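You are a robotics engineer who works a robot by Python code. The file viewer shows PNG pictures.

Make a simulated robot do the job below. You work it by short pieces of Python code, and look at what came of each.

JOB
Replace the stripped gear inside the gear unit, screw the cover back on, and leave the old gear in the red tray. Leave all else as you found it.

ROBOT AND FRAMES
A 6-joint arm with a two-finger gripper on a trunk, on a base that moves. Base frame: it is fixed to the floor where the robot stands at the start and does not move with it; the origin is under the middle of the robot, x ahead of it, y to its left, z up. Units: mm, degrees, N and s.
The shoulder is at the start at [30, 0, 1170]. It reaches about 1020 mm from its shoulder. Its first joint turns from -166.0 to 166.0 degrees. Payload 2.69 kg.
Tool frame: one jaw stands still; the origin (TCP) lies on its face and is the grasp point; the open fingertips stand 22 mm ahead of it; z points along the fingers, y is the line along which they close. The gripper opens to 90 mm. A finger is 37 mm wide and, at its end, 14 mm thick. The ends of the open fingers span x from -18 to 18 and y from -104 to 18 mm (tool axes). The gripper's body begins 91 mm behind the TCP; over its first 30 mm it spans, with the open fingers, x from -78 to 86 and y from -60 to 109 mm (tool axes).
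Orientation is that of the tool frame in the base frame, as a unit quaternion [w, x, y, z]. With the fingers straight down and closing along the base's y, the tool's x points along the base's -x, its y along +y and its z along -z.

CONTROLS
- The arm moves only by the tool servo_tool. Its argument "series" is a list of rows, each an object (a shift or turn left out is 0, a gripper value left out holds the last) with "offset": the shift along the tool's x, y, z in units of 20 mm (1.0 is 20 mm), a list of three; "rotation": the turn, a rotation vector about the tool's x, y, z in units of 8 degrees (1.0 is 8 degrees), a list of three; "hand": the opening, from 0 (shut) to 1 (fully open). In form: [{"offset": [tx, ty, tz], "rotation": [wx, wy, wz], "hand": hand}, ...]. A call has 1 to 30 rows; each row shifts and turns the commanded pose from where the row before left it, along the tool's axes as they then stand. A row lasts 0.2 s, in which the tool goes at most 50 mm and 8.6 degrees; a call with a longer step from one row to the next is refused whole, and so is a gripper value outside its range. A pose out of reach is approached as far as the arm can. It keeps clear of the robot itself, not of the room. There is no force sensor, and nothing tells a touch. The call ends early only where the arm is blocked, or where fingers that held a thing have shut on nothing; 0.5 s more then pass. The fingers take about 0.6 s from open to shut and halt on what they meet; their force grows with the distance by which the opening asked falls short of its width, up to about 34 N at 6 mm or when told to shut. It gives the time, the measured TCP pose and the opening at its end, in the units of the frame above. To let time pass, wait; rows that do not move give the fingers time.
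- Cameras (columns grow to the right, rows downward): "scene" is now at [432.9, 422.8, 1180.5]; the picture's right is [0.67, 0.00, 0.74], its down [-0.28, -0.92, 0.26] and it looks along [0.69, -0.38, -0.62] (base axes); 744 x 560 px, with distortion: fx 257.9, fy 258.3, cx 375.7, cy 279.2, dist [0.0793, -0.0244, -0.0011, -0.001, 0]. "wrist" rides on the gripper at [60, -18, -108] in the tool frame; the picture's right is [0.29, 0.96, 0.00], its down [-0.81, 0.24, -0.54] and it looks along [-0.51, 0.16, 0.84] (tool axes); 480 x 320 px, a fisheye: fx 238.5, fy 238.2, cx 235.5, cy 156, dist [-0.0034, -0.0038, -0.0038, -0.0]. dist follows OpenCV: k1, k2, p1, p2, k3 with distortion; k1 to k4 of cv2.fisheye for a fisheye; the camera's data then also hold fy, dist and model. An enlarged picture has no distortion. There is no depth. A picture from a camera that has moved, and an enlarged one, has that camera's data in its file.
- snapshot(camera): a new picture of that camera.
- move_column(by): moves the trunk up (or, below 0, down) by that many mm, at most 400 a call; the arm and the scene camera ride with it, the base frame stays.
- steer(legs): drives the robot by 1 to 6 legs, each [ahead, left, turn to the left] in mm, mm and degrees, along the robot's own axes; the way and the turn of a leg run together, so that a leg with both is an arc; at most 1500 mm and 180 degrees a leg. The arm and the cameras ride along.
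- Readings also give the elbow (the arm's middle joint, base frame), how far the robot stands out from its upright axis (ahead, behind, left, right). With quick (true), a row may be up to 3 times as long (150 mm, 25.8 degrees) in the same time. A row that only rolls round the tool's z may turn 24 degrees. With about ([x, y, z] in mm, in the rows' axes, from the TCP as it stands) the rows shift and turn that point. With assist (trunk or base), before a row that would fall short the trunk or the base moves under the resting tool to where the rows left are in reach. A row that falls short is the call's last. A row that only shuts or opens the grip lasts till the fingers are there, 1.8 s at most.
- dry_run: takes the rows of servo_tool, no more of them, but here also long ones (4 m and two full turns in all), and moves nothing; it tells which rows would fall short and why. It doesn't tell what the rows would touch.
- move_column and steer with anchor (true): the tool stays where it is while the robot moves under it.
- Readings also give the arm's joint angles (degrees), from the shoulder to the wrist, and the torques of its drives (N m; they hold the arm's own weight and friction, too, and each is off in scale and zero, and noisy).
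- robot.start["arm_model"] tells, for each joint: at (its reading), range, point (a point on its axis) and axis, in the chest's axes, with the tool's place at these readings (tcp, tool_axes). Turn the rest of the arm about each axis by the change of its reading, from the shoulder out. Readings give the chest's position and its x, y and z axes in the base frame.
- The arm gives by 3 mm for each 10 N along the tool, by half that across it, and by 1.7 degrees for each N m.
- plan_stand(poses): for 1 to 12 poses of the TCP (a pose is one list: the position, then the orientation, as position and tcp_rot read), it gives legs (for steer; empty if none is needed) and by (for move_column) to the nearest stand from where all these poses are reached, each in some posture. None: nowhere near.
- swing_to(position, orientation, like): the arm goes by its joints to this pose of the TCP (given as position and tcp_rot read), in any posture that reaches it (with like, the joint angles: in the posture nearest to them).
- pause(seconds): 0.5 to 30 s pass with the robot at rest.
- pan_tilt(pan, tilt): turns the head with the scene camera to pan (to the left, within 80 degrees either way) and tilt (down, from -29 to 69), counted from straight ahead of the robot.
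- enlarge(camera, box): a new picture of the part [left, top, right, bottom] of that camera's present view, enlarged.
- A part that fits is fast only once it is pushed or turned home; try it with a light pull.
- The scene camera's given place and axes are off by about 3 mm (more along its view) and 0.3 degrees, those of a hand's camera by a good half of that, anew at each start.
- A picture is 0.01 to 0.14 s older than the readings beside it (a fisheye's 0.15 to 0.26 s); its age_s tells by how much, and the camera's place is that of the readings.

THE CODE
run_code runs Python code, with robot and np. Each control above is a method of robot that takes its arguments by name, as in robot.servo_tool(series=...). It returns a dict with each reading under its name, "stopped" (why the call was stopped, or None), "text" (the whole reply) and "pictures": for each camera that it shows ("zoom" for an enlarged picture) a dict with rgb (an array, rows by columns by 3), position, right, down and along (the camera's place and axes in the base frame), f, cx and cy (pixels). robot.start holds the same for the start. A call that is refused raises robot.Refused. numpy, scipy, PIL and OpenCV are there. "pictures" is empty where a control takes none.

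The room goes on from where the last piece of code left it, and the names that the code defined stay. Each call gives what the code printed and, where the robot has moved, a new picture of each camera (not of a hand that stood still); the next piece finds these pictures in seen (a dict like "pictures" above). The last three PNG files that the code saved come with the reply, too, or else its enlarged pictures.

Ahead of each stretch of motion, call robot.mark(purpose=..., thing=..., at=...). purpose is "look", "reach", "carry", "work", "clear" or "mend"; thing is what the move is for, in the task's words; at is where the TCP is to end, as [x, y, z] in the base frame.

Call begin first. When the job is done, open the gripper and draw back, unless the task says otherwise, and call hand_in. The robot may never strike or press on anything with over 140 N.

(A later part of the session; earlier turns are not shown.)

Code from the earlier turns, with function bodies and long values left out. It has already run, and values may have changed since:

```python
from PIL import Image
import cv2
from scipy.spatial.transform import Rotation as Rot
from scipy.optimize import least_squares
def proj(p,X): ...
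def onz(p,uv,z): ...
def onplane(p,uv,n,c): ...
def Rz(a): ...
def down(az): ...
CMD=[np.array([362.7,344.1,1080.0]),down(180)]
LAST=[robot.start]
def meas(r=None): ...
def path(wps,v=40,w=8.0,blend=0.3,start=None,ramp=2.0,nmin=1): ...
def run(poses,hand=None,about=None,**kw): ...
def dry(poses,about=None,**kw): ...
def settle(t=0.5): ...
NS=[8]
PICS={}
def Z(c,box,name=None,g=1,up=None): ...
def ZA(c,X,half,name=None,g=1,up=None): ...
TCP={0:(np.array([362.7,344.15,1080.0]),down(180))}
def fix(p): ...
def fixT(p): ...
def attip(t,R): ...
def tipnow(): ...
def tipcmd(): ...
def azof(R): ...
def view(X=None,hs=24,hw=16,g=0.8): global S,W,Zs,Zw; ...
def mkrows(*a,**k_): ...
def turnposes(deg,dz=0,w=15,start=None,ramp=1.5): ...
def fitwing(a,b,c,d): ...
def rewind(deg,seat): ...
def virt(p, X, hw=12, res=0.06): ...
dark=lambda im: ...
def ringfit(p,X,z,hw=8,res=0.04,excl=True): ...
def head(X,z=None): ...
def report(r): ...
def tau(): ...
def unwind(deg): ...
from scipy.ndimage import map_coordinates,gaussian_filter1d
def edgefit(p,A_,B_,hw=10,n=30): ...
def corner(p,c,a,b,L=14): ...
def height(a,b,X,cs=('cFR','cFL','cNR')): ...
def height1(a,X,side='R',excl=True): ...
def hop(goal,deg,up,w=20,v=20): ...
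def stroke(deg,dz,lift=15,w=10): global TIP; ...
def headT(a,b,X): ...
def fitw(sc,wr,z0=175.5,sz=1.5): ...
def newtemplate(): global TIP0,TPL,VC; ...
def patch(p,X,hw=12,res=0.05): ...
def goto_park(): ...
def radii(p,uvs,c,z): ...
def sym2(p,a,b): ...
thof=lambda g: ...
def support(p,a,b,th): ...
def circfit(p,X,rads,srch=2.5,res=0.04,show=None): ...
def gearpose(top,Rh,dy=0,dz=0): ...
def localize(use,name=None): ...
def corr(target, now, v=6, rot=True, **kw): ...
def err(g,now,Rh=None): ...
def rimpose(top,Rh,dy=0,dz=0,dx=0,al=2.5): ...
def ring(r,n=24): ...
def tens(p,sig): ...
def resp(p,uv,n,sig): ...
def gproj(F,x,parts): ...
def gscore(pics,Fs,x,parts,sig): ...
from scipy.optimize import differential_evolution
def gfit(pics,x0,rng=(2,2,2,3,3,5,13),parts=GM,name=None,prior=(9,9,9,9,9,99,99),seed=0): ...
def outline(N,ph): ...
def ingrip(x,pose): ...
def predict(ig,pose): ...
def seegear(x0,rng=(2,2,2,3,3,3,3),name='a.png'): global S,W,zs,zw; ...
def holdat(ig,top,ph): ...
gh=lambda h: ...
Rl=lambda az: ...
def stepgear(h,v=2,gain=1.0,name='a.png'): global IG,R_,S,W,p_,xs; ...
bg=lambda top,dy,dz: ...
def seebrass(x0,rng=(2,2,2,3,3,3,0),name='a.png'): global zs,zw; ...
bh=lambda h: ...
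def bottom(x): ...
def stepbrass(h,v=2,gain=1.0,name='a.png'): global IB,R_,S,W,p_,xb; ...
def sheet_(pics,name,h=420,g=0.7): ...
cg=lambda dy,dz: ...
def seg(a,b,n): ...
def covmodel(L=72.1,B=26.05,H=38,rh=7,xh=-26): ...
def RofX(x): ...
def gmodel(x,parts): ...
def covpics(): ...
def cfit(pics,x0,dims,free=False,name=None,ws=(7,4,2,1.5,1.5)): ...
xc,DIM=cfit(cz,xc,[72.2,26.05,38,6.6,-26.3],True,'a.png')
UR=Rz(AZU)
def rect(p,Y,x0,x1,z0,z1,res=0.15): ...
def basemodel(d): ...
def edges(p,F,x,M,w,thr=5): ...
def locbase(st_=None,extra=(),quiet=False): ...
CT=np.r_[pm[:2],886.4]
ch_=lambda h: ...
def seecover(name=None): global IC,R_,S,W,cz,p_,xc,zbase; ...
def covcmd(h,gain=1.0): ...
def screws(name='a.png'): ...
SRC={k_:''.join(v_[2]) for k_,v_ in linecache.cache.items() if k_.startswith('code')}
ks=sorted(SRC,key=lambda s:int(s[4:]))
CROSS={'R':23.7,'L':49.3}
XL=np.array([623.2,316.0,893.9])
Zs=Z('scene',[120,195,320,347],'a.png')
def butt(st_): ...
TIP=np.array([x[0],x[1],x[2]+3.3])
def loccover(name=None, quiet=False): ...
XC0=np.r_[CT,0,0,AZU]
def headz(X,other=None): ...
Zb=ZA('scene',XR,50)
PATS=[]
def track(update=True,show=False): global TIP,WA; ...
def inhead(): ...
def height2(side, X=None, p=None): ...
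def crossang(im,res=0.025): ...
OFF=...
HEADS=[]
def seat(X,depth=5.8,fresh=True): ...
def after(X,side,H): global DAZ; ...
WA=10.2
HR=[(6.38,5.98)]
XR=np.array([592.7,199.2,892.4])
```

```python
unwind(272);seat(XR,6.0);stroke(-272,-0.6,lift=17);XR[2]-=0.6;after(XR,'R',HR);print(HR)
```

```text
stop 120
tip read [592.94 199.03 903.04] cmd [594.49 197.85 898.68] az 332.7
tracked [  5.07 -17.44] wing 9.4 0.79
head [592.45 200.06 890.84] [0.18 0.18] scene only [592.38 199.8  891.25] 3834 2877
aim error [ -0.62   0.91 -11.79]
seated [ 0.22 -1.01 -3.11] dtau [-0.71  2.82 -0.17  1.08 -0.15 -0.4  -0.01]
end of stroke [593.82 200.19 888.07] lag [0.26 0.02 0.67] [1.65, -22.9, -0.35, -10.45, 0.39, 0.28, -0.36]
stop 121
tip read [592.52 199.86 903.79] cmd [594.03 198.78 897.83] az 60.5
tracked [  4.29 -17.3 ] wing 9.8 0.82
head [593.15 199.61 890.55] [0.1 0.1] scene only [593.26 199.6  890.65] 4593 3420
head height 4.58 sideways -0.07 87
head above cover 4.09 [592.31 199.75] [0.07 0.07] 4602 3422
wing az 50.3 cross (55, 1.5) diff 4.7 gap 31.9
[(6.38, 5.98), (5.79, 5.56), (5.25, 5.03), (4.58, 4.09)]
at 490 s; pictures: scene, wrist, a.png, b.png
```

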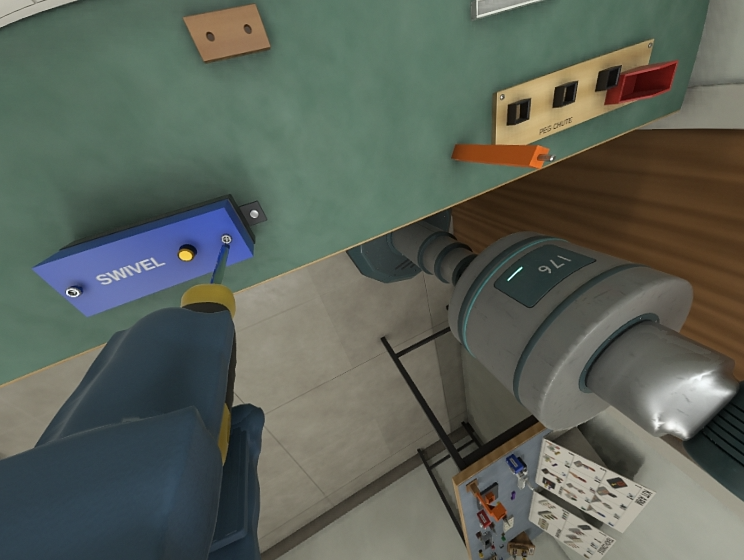

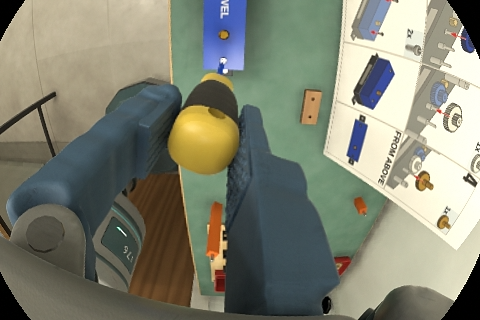

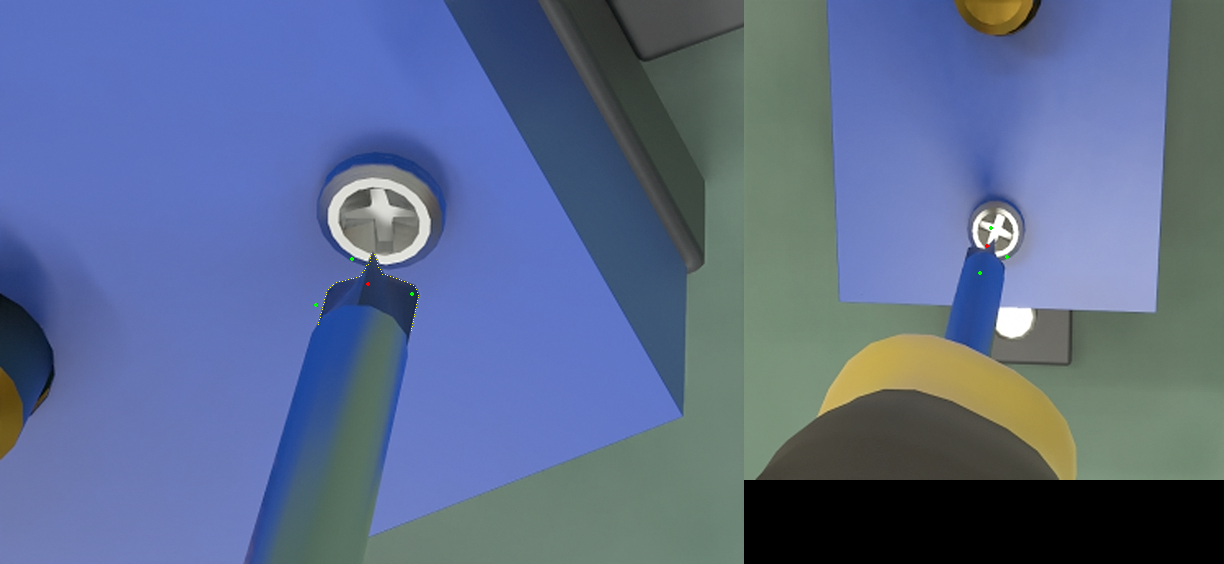

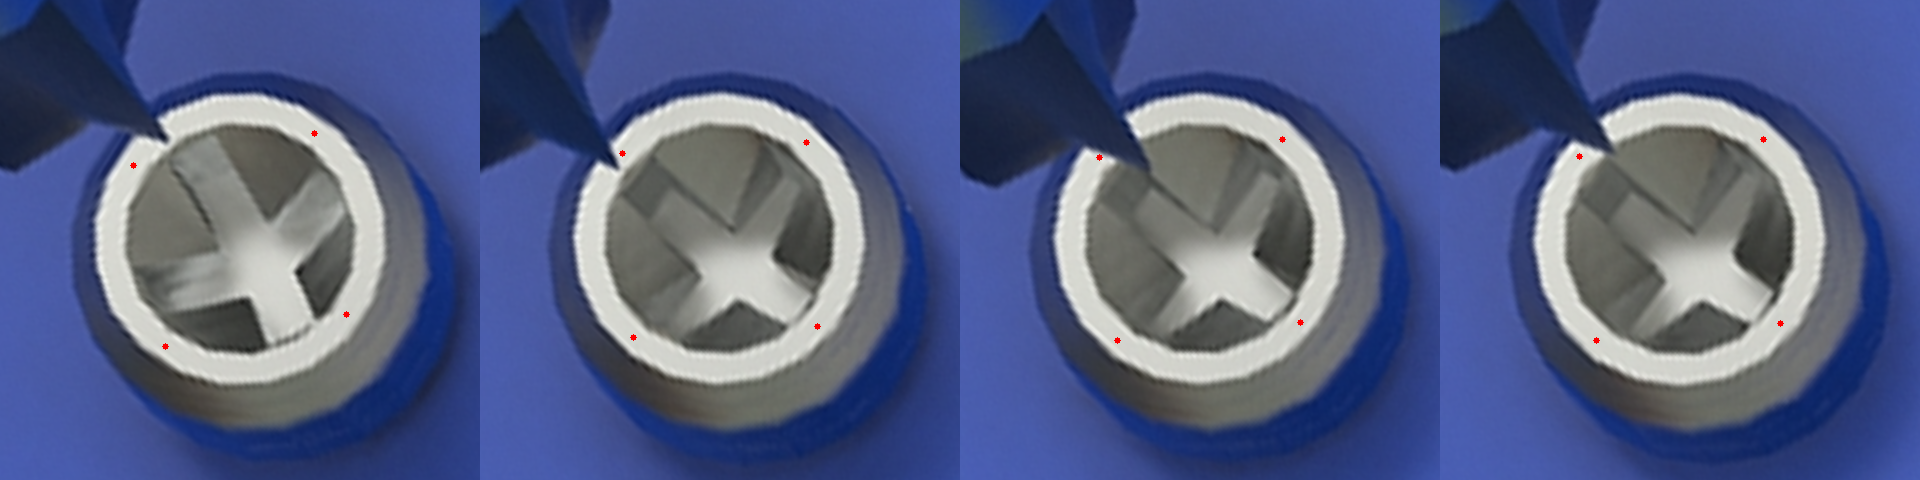

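```python
TURNED=[0]
def snug(step=30,lim=0.15,n=9,w=10):
    for i in range(n):
        run(turnposes(-step,dz=-step/450,w=w,ramp=1),about=TIP,quick=True);TURNED[0]+=step
        lag=np.degrees(Rot.from_matrix(meas()[1]@CMD[1].T).as_rotvec());print(TURNED[0],'az',round(azof(meas()[1]),1),'tip',tipnow(),'lag',round(lag[2],2),'tau',tau(),'gap',LAST[0]['finger_gap'])
        if abs(tau()[6]+0.35)>lim: break
unwind(273);seat(XR,7.0);snug();view(hs=18,hw=12);track(False)
```

```text
stop 122
tip read [590.05 196.44 902.78] cmd [594.17 197.82 897.83] az 333.2
tracked [  4.42 -17.27] wing 9.4 0.79
head [591.38 198.23 890.34] [0.16 0.16] scene only [591.34 198.   890.65] 3274 3540
aim error [  1.19   1.64 -12.13]
seated [ 2.81  0.16 -3.57] dtau [-0.63  4.97 -0.82  2.36  0.28 -0.42 -0.05]
stop 123
tip read [594.15 198.06 887.08] cmd [595.06 199.16 879.11] az 333.2
tracked [  3.46 -16.8 ] wing 9.8 0.69
head from tip, by picture [0.02 0.04] 1570
30 az 303.9 tip [592.34 199.54 887.23] lag 0.95 tau [1.45, -19.46, -0.93, -10.09, 0.62, -0.33, -0.17] gap 31.9
stop 124
tip read [592.34 199.54 887.23] cmd [593.99 199.17 879.04] az 303.9
tracked [  3.07 -16.46] wing 9.0 0.66
at 498 s; pictures: scene, wrist, a.png
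```

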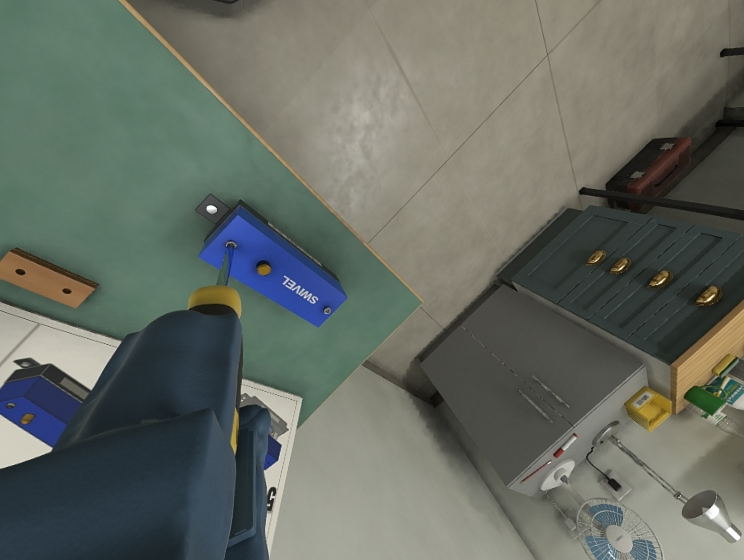

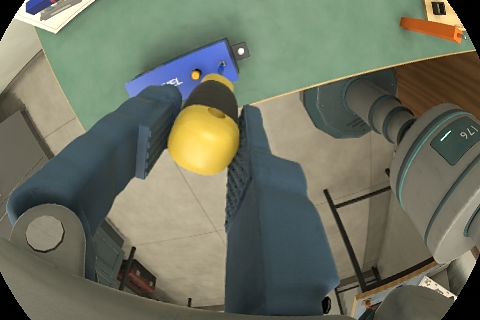

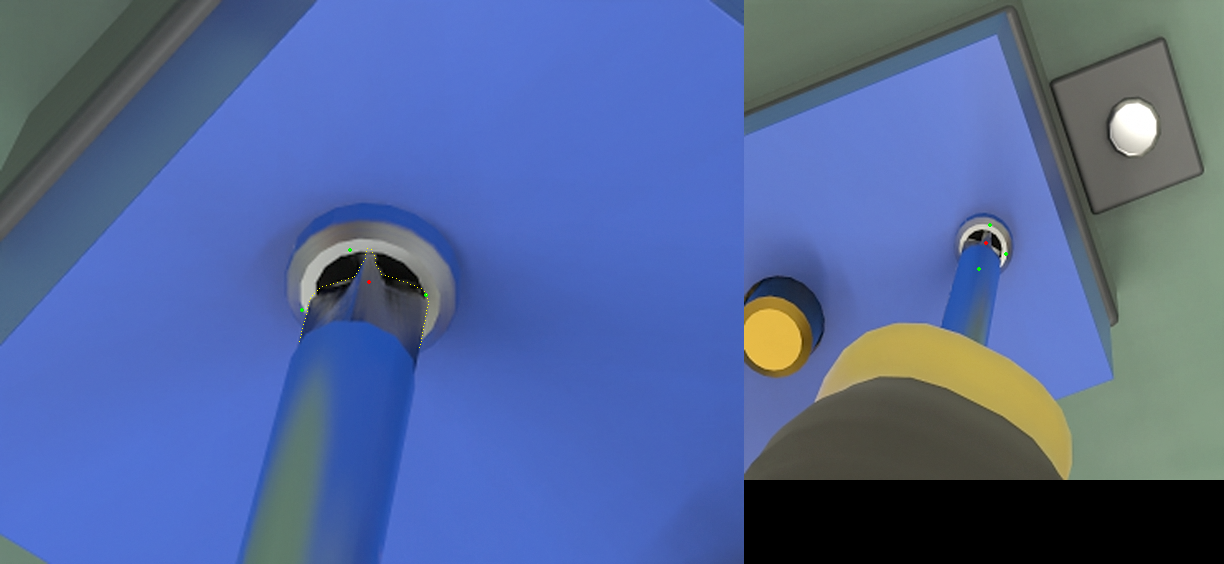

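```python
snug(12,0.35,3,w=6);view(hs=18,hw=12);track(False)
```

```text
42 az 292.0 tip [593.07 198.98 887.78] lag 1.02 tau [1.09, -20.7, -0.47, -8.86, 0.32, -0.5, -0.09] gap 31.9
54 az 280.4 tip [591.21 199.74 887.79] lag 1.39 tau [2.21, -20.18, -0.58, -9.76, 0.43, -0.67, -0.05] gap 31.9
66 az 268.7 tip [592.72 200.06 886.81] lag 1.7 tau [2.43, -21.77, -0.29, -9.76, 0.52, -0.15, 0.1] gap 31.9
stop 125
tip read [592.72 200.06 886.81] cmd [593.99 199.17 878.96] az 268.7
tracked [  4.35 -16.43] wing 9.0 0.67
at 500 s; pictures: scene, wrist, a.png
```

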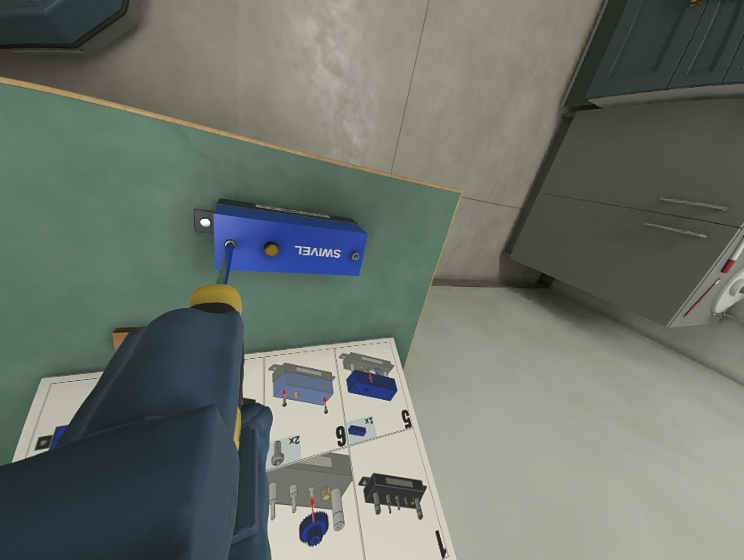

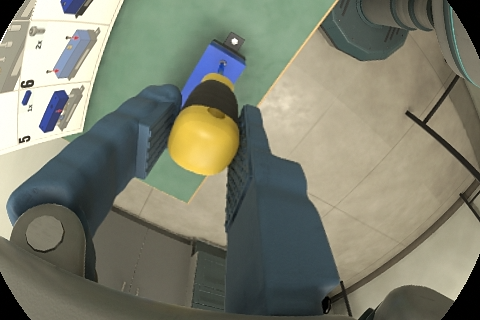

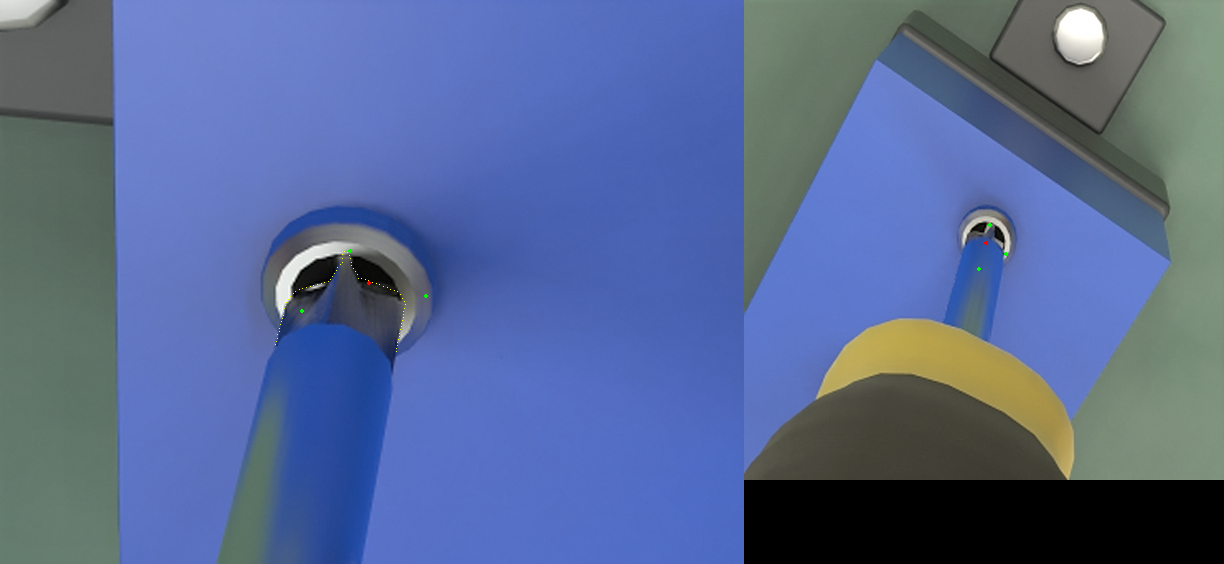

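```python
snug(10,0.62,3,w=5);view(hs=18,hw=12);track(False);Zh=Z('wrist',[110,50,290,230],'b.png',0.7)
```

```text
76 az 258.4 tip [592.74 200.13 887.06] lag 1.39 tau [1.68, -19.68, -0.89, -8.46, 0.34, -0.45, 0.1] gap 31.7
86 az 248.6 tip [593.79 199.85 885.87] lag 1.56 tau [2.19, -20.42, -0.69, -8.54, 0.34, -0.11, 0.09] gap 30.9
96 az 238.8 tip [593.96 201.08 886.09] lag 1.82 tau [2.27, -22.87, -0.22, -9.54, 0.6, -0.01, 0.2] gap 30.9
stop 126
tip read [593.96 201.08 886.09] cmd [593.99 199.17 878.9 ] az 238.8
tracked [  5.06 -16.18] wing 5.4 0.56
at 503 s; pictures: scene, wrist, a.png, b.png
```

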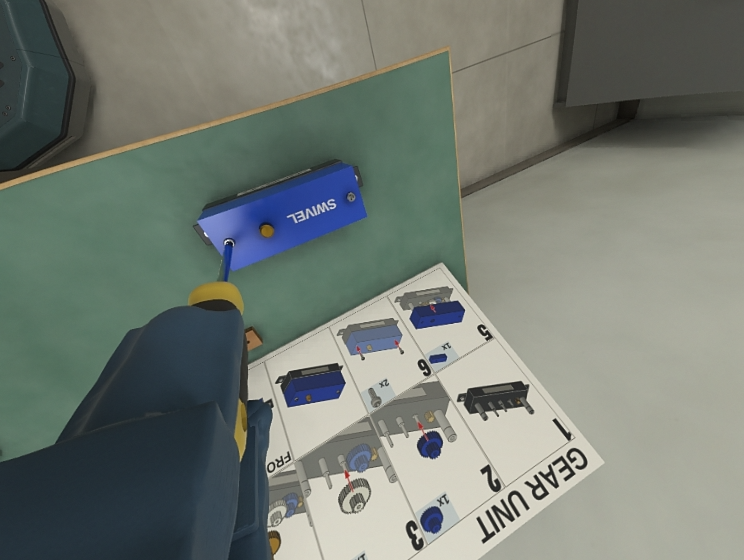

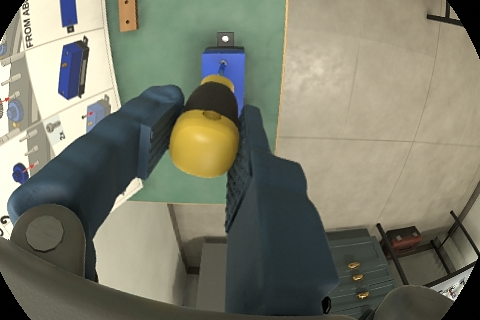

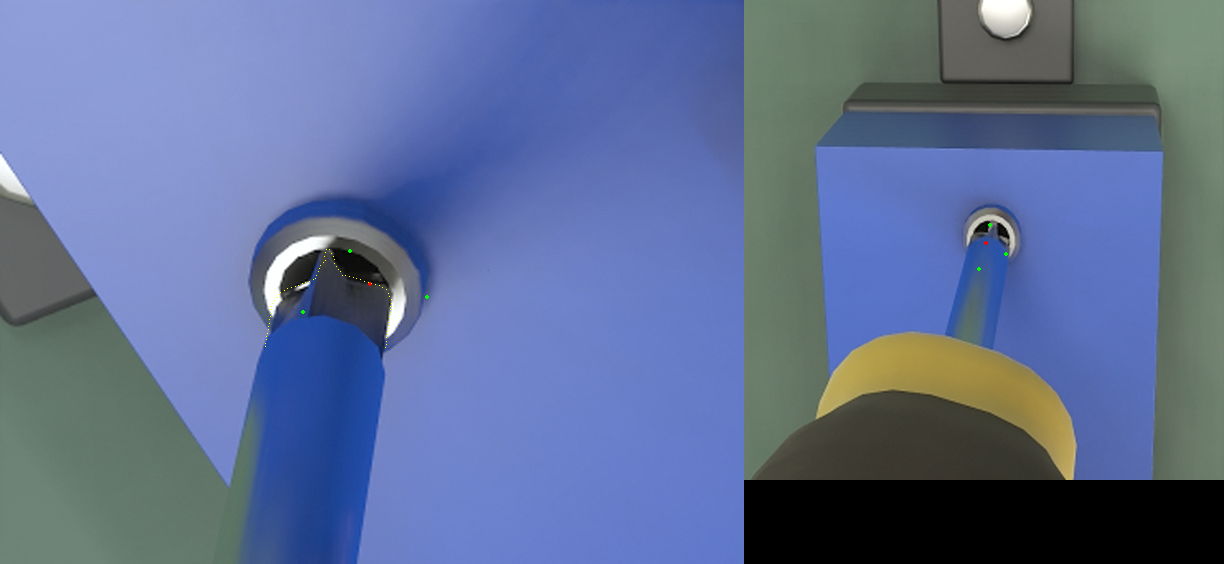

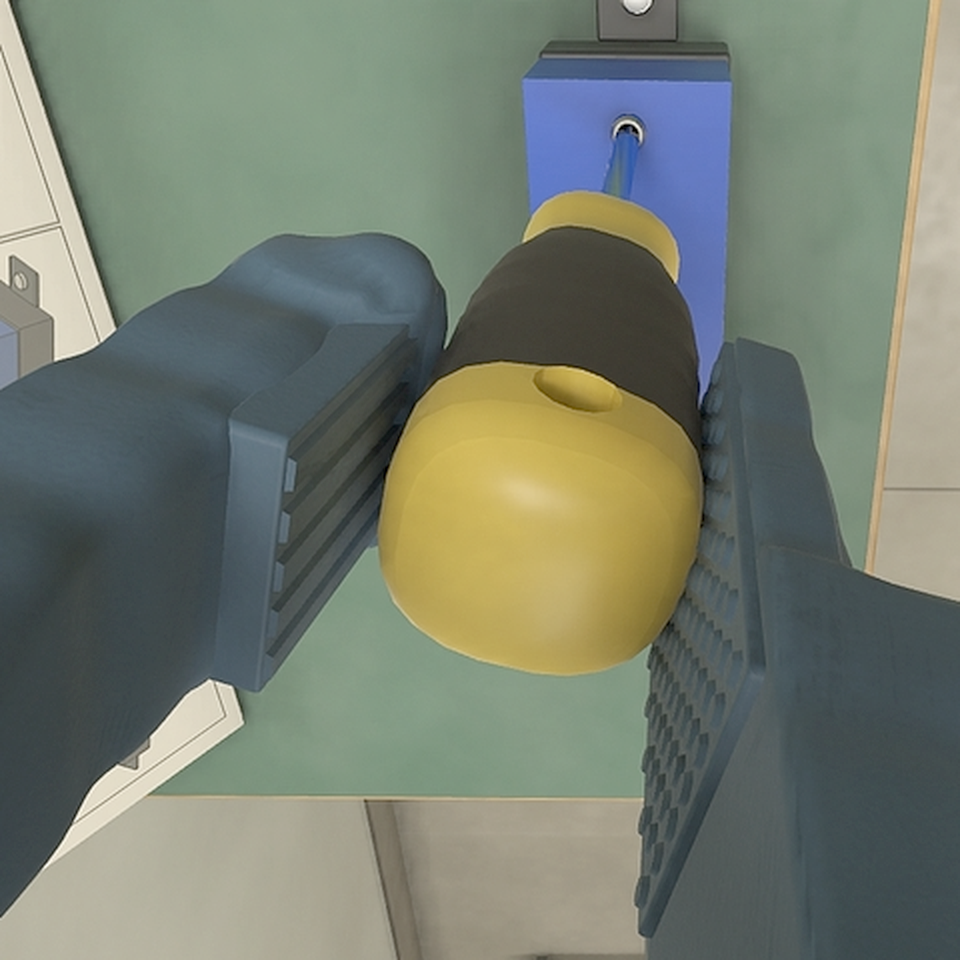

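```python
L_=[18,19,20,21,22,23,24,26,31,33,35,106,126]
ims=[cv2.putText(cv2.resize(PICS[k_][1]['rgb'][85:190,155:255],None,fx=2.6,fy=2.6,interpolation=cv2.INTER_CUBIC),'%d az%.0f'%(k_,azof(TCP[k_][1])),(5,20),0,0.6,(255,0,0),2) for k_ in L_];ims.append(ims[0]*0)
Image.fromarray(np.vstack([np.hstack(ims[:7]),np.hstack(ims[7:])])).save('a.png')
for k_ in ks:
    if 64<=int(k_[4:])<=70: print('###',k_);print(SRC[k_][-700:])
```

```text
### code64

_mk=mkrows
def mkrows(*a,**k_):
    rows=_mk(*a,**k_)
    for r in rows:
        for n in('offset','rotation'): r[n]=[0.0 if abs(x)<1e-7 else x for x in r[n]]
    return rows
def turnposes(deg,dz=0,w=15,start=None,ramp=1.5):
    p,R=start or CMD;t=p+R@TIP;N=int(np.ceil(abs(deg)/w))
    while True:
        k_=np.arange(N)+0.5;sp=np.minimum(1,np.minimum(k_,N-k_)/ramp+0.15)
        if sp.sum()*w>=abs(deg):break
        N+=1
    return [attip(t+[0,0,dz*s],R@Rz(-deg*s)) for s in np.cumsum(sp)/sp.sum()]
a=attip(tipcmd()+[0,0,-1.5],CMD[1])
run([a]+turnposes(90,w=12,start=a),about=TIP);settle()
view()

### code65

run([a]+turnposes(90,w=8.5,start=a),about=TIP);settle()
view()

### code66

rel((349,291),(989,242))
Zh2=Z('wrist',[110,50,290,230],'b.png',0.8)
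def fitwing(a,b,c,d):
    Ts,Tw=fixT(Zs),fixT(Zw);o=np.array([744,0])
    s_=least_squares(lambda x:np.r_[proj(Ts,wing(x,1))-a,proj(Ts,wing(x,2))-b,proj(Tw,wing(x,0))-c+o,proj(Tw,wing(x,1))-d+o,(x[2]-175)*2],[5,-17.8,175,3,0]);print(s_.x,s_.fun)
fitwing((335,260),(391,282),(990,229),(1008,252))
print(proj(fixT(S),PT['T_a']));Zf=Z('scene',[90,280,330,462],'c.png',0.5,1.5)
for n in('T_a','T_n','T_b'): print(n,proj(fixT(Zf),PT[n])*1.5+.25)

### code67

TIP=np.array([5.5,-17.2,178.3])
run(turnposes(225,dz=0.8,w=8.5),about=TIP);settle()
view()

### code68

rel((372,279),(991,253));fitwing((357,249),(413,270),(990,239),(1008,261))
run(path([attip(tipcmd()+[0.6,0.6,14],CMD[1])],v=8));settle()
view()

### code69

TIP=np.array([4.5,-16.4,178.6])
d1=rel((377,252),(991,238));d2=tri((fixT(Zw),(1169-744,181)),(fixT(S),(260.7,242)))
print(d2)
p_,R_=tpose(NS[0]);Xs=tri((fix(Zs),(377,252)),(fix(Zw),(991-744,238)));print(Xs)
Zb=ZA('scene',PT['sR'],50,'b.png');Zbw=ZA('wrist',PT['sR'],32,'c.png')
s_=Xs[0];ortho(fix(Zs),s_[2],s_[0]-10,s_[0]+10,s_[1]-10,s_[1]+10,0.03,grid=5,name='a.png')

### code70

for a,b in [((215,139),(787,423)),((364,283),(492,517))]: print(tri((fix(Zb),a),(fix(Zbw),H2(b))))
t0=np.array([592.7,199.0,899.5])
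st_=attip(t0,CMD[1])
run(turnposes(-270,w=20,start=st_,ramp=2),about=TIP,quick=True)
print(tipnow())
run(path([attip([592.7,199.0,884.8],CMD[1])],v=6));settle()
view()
at 503 s; pictures: a.png
```

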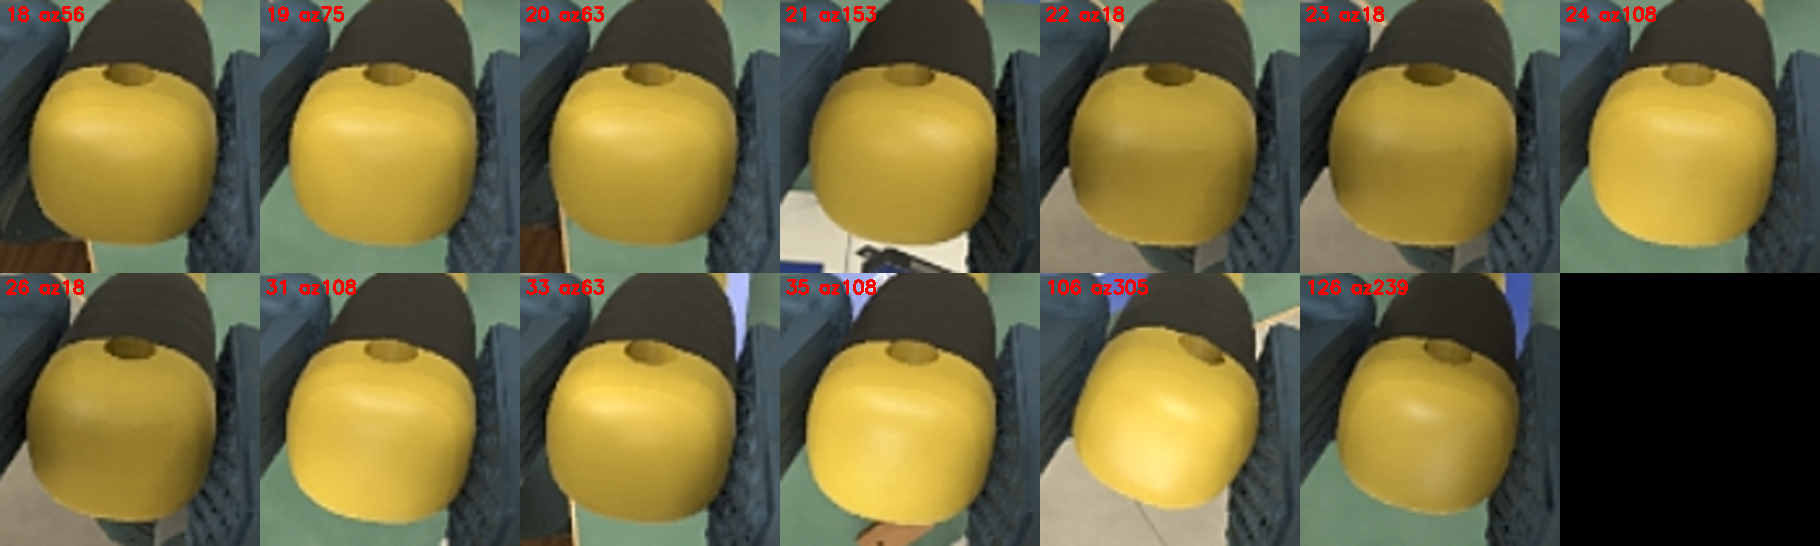

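```python
snug(9,0.62,1,w=5);view(hs=18,hw=12);Zh=Z('wrist',[110,50,290,230],'b.png',0.7)
```

```text
105 az 229.8 tip [593.91 200.19 888.17] lag 1.8 tau [1.97, -22.66, -1.0, -9.53, 0.72, 0.13, 0.25] gap 30.9
stop 127
tip read [593.91 200.19 888.17] cmd [593.99 199.17 878.88] az 229.8
at 504 s; pictures: scene, wrist, a.png, b.png
```

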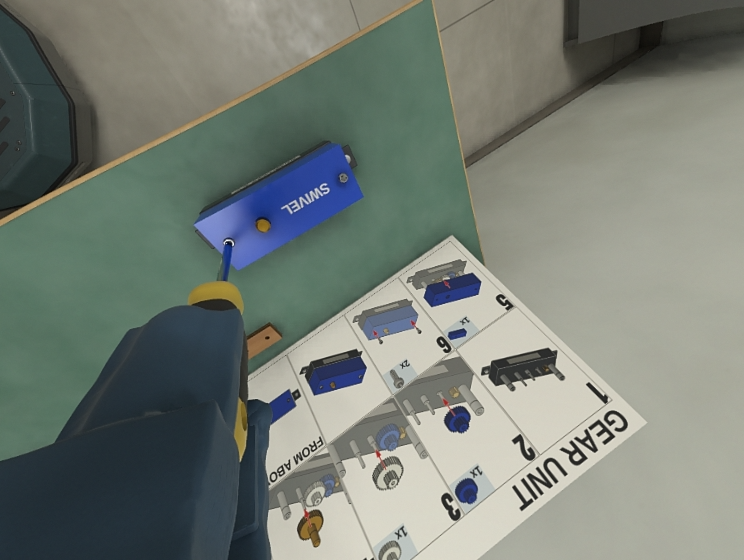

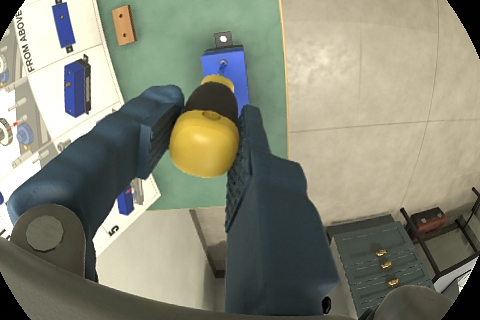

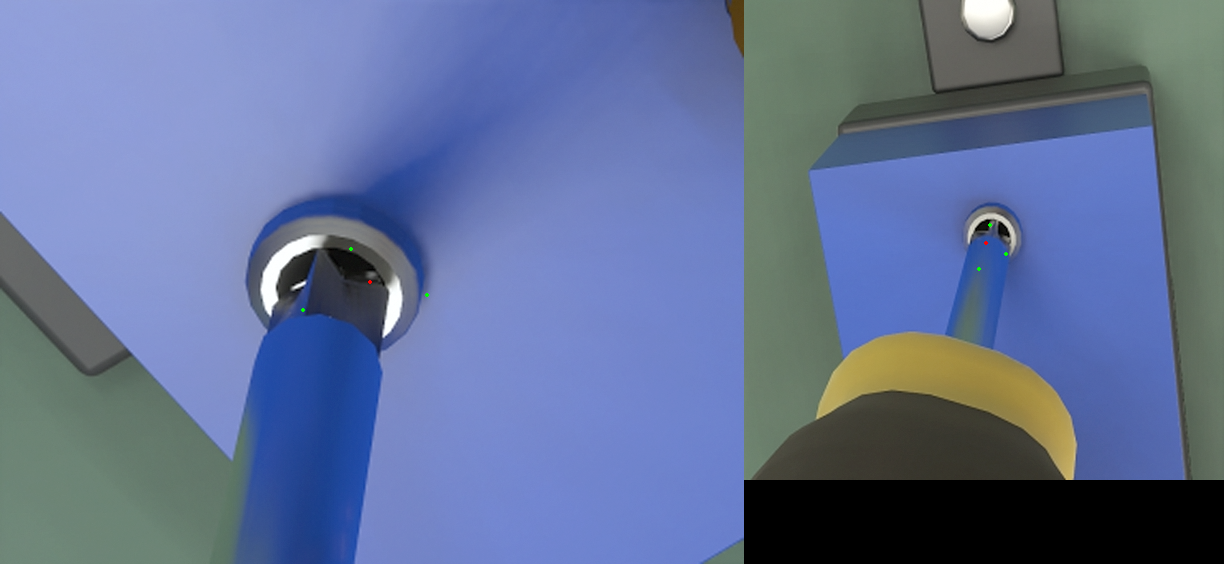

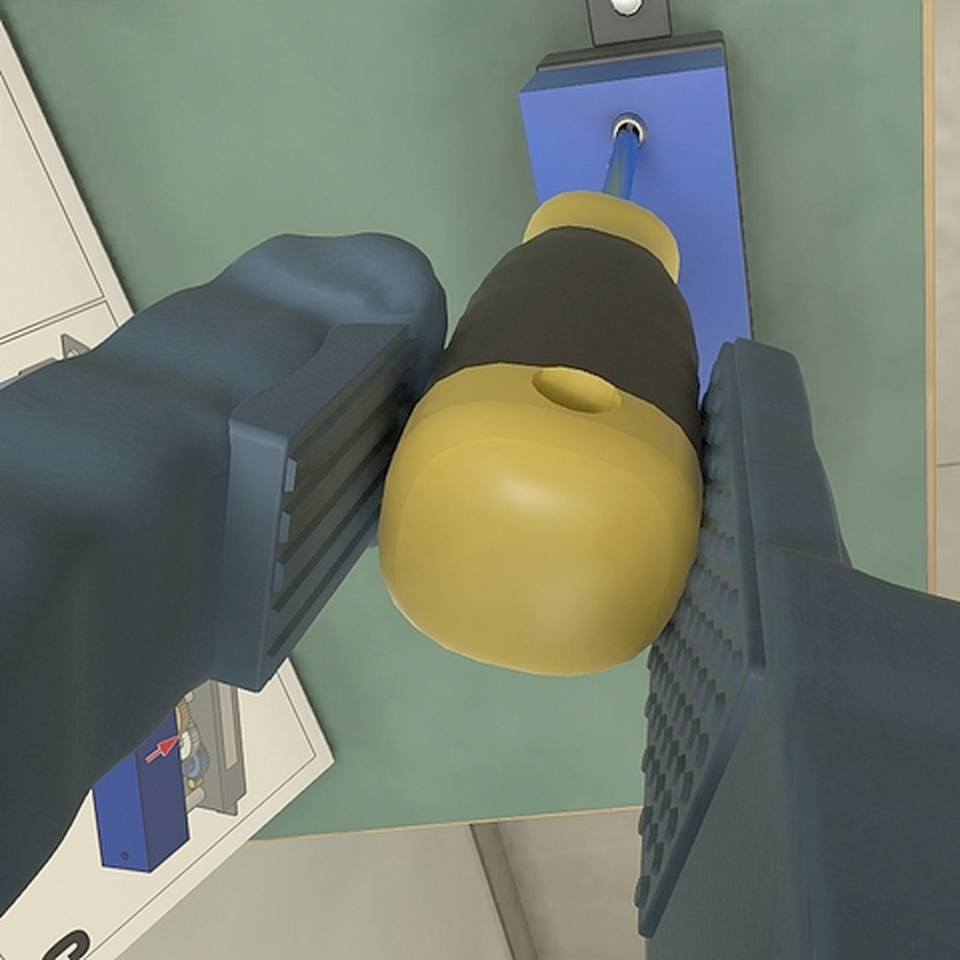

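```python
robot.mark(purpose="carry",thing="screwdriver, to the left cover screw",at=[float(x) for x in attip(XL,down(319))[0]])
TIP[:2]=[5.1,-16.2];Rb_=CMD[1]@Rz(-1.5);t=tipcmd()
run(path([attip(t+[0,0,4],Rb_),attip(t+[0,0,23],Rb_)],v=[4,8]));settle();view()
P,C=head(XR);height2('R');headz(XR);im=patch(Zs,C,6,0.025)[::-1].copy();print(crossang(im));Image.fromarray(im).save('b.png')
```

```text
stop 128
tip read [590.46 199.37 905.87] cmd [592.45 198.36 901.88] az 229.8
head [591.99 199.46 890.44] [0.1 0.1] scene only [591.86 199.52 890.65] 5004 3362
head height 3.15 sideways 0.15 87
head above cover 5.77 [592.02 200.43] [0.1 0.1] 5023 3364
(56, 1.57)
at 506 s; pictures: scene, wrist, a.png, b.png
```

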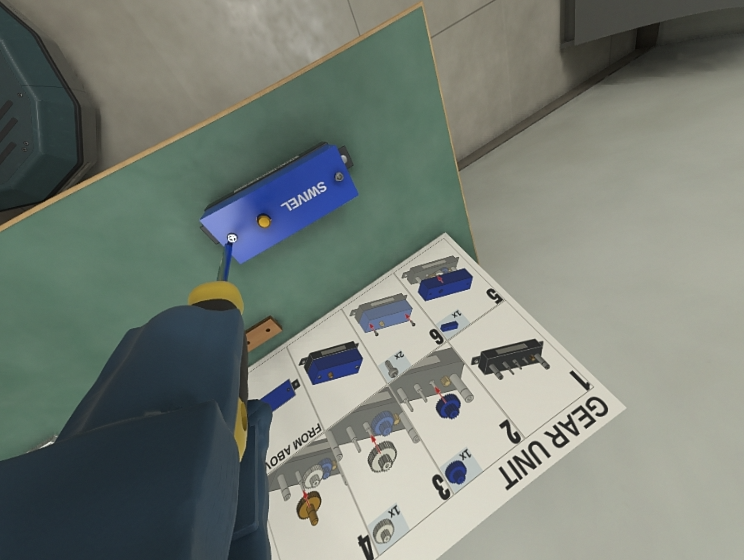

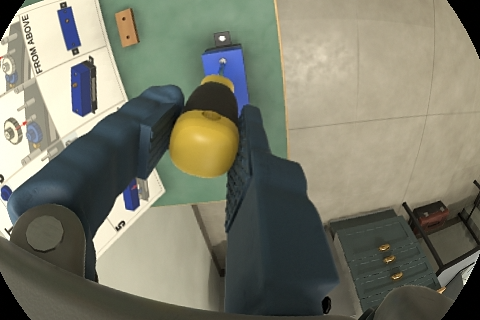

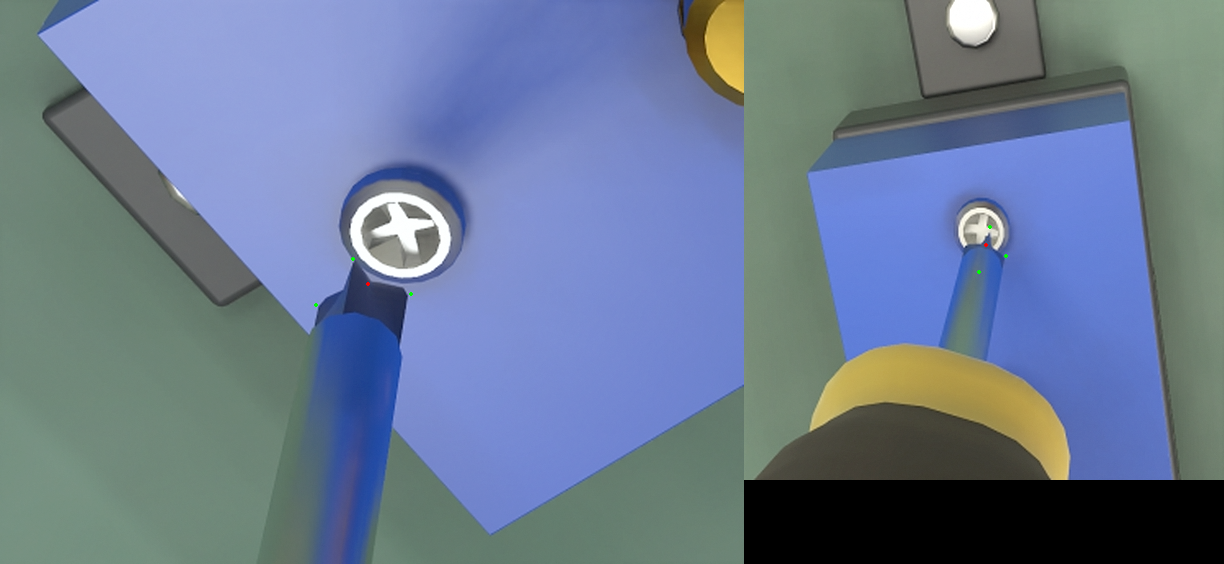

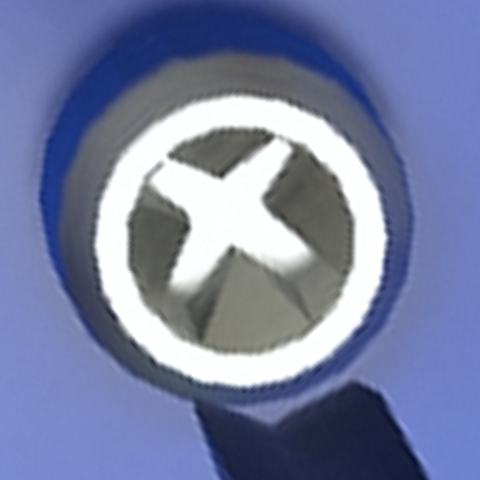

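```python
x=fitw({0:(318,306),1:(353,259),2:(407,291)},{0:(987,235),3:(964,245)},z0=180.4,sz=1.0)
TIP=np.array([x[0],x[1],x[2]+3.3]);WA=x[4];WA0=WA;Ts=fixT(Zs);zt=x[2];cen=x[:3]
poly=onplane(Ts,[(315,326),(317,307),(341,291),(353,259),(369,283),(402,286),(408,294),(402,340)],[0,0,1],zt)-cen
ss=[seg(a,b,max(2,int(np.linalg.norm(b-a)*5))) for a,b in zip(poly[:-1],poly[1:])];TM=dict(P=np.vstack([a for a,b in ss]),D=np.vstack([b for a,b in ss]))
ok,u,n=edges(Zs,Ts,np.r_[cen,0,0,0],TM,2.5,1);TM['P'][ok]=onplane(Ts,u,[0,0,1],zt)-cen;track();print('wing az',(azof(meas()[1])-WA)%90,butt(NS[0]))
Image.open('a.png').crop((280,230,450,360)).resize((850,650),Image.BICUBIC).save('c.png')
azL=CROSS['L']+WA+270;print(azL)
pp=hop(XL+[0,0,11]-np.mean(OFF[-6:],0),azL-azof(meas()[1]),10,w=8,v=16);print(len(pp),np.array([p+R@TIP for p,R in pp])[:,2]);dry(pp)
run(pp);settle();view();track();P,C=head(XL);HLs=[(height2('L'),round(float(headz(XL)),2))];im=patch(Zs,C,6,0.025)[::-1].copy();print(crossang(im),'wing az',(azof(meas()[1])-WA)%90)
```

```text
[  4.95 -15.93 179.45   3.09  -2.47] [ 1.91 -0.43 -1.14  1.44  1.54  0.67  3.53 -4.5   1.92  1.42 -0.95]
tracked [  4.95 -15.89] wing -2.2 0.84
wing az 52.265952844315706 (array([  2.59, -15.98, -12.  ]), array([35.74, 32.05,  0.  ]))
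316.8327274522877
13 [906.55 908.6  910.07 911.06 911.61 911.73 911.44 910.74 909.66 908.21 906.37 904.08 900.36]
every row is in reach
stop 129
tip read [623.49 316.19 904.58] cmd [625.17 315.74 900.36] az 316.7
tracked [  4.96 -15.66] wing -2.0 0.78
head [623.74 314.25 893.11] [0.16 0.16] scene only [623.48 314.   893.9 ] 3758 3668
head height 5.06 sideways -0.84 72
head above cover 7.23 [622.2  316.11] [0.16 0.16] 3770 3681
(49, 1.85) wing az 49.14090793360373
at 510 s; pictures: scene, wrist, c.png, a.png
```

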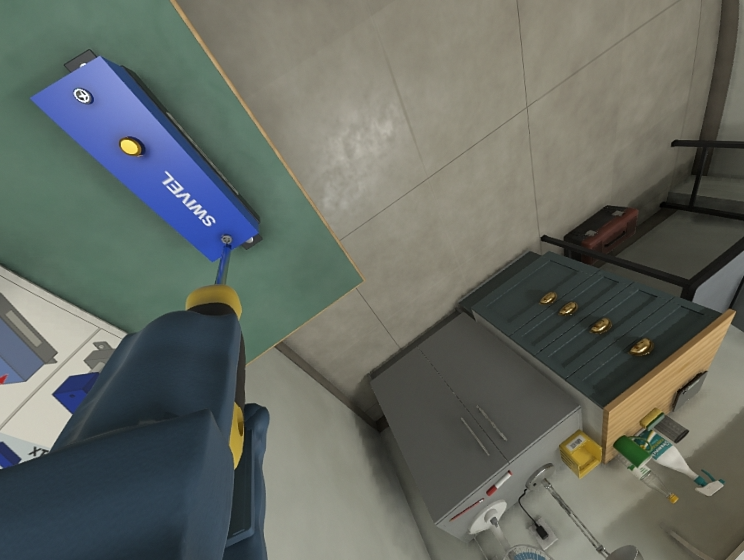

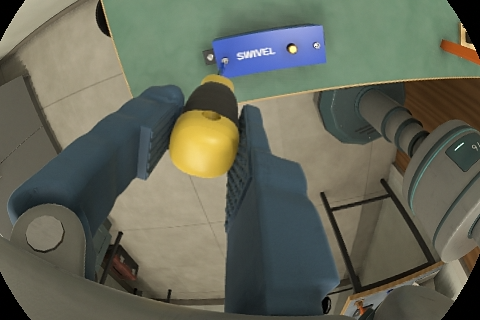

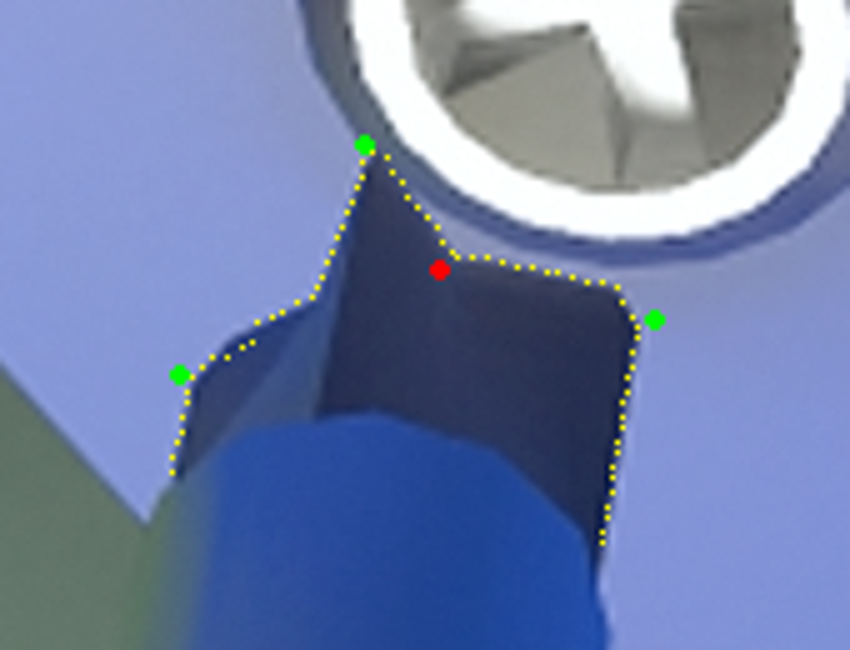

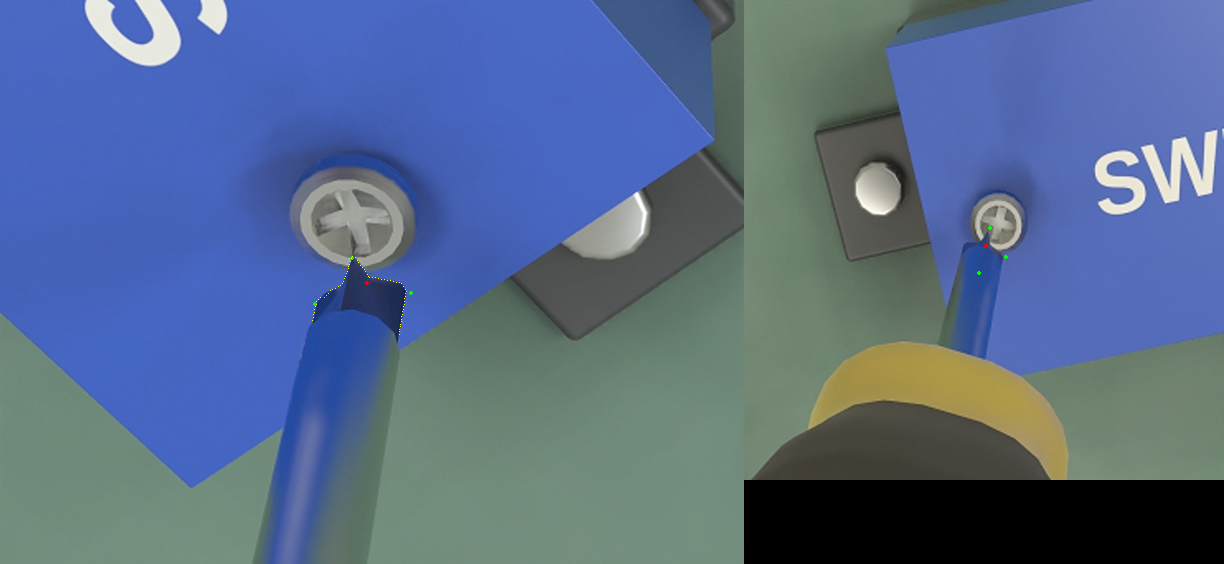

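```python
TIPW=np.array([4.0,-16.3]);XL=np.array([623.4,315.2,893.6])
robot.mark(purpose="work",thing="left cover screw: screw in",at=[float(x) for x in attip(XL-[0,0,6],down(65))[0]])
seat(XL,5.3,False);stroke(-250,-0.55,lift=17);XL[2]-=0.55;after(XL,'L',HLs)
for i in range(2):
    if abs(tau()[6]+0.35)>0.2 or abs(DAZ-3)>6 or abs(TIP[0]-4)>3: break
    unwind(272);seat(XL,5.5);stroke(-272,-0.6,lift=17);XL[2]-=0.6;after(XL,'L',HLs)
print(HLs)
```

```text
head [623.74 314.25 893.16] [0.16 0.16] scene only [623.6  314.04 893.6 ] 3770 3672
aim error [  0.26  -1.98 -10.98]
seated [-1.38  0.28 -1.47] dtau [-0.81  2.73  0.32  2.97 -0.04  0.06 -0.05]
stop 130
tip read [622.22 314.52 892.13] cmd [625.25 314.2  883.67] az 316.7
tracked [  4.91 -15.91] wing -0.9 0.7
head from tip, by picture [-0.06  0.11] 1335
end of stroke [623.8  313.18 890.01] lag [ 0.25 -0.38  0.37] [0.82, -27.3, -0.32, -11.08, 0.3, 0.37, -0.44]
stop 131
tip read [622.82 315.72 906.42] cmd [625.38 314.42 900.12] az 67.2
tracked [  3.98 -15.66] wing -1.3 0.82
head [622.68 316.21 893.21] [0.08 0.08] scene only [622.72 316.28 893.05] 4184 3702
head height 9.24 sideways -0.36 98
head above cover 7.81 [622.34 316.27] [0.1 0.1] 4188 3711
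wing az 69.6 cross (71, 1.56) diff 1.4 gap 30.9
stop 132
tip read [623.57 315.41 905.87] cmd [625.95 314.15 900.12] az 339.0
tracked [  4.14 -15.51] wing -1.9 0.75
head [622.54 315.6  893.35] [0.41 0.41] scene only [622.76 315.28 893.05] 4223 2866
aim error [ -0.9    0.07 -12.82]
seated [ 1.2   0.53 -1.78] dtau [-1.    4.78 -0.51  1.42 -0.09 -0.18 -0.1 ]
stop 133
tip read [624.22 315.85 891.28] cmd [625.42 314.28 882.29] az 339.0
tracked [  3.92 -15.47] wing -1.6 0.69
head from tip, by picture [ 0.07 -0.03] 1253
end of stroke [622.12 315.02 891.  ] lag [-0.03  0.25  0.05] [1.69, -27.47, -0.17, -9.66, 0.02, 0.24, -0.39]
stop 134
tip read [622.3  314.38 905.07] cmd [625.2  314.32 898.69] az 66.7
tracked [  3.58 -15.28] wing -1.5 0.81
head [623.89 314.73 891.83] [0.1 0.1] scene only [624.12 314.6  892.45] 4851 3966
head height 8.83 sideways -0.36 97
head above cover 6.24 [622.23 316.66] [0.06 0.06] 4878 3973
wing az 69.2 cross (72, 1.6) diff 2.8 gap 30.9
stop 135
tip read [624.83 314.85 903.66] cmd [625.67 313.66 898.69] az 338.9
tracked [  3.73 -15.15] wing -2.0 0.76
head [624.18 315.21 892.4 ] [0.08 0.08] scene only [624.2  315.12 892.45] 3662 2927
aim error [ -0.72   0.44 -11.21]
seated [-2.09  0.21 -2.83] dtau [ 0.31  4.97  0.25  0.84  0.13 -0.21  0.11]
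stop 136
tip read [622.01 315.33 889.62] cmd [625.42 314.32 881.52] az 338.9
tracked [  3.84 -15.18] wing -2.5 0.74
head from tip, by picture [0.16 0.2 ] 1325
end of stroke [624.08 314.79 889.96] lag [0.51 0.06 0.21] [0.77, -27.8, -0.1, -10.78, 0.08, 0.31, -0.34]
stop 137
tip read [622.56 313.67 904.95] cmd [625.54 314.3  897.92] az 66.7
tracked [  3.58 -15.14] wing -1.4 0.8
head [623.27 314.59 892.6 ] [0.06 0.06] scene only [623.16 314.8  891.85] 4213 3728
head height 8.15 sideways -0.32 95
head above cover 5.75 [622.27 316.67] [0.05 0.05] 4203 3724
wing az 69.2 cross (71, 1.55) diff 1.8 gap 30.9
[(5.06, 7.23), (9.24, 7.81), (8.83, 6.24), (8.15, 5.75)]
at 548 s; pictures: scene, wrist, a.png, b.png
```

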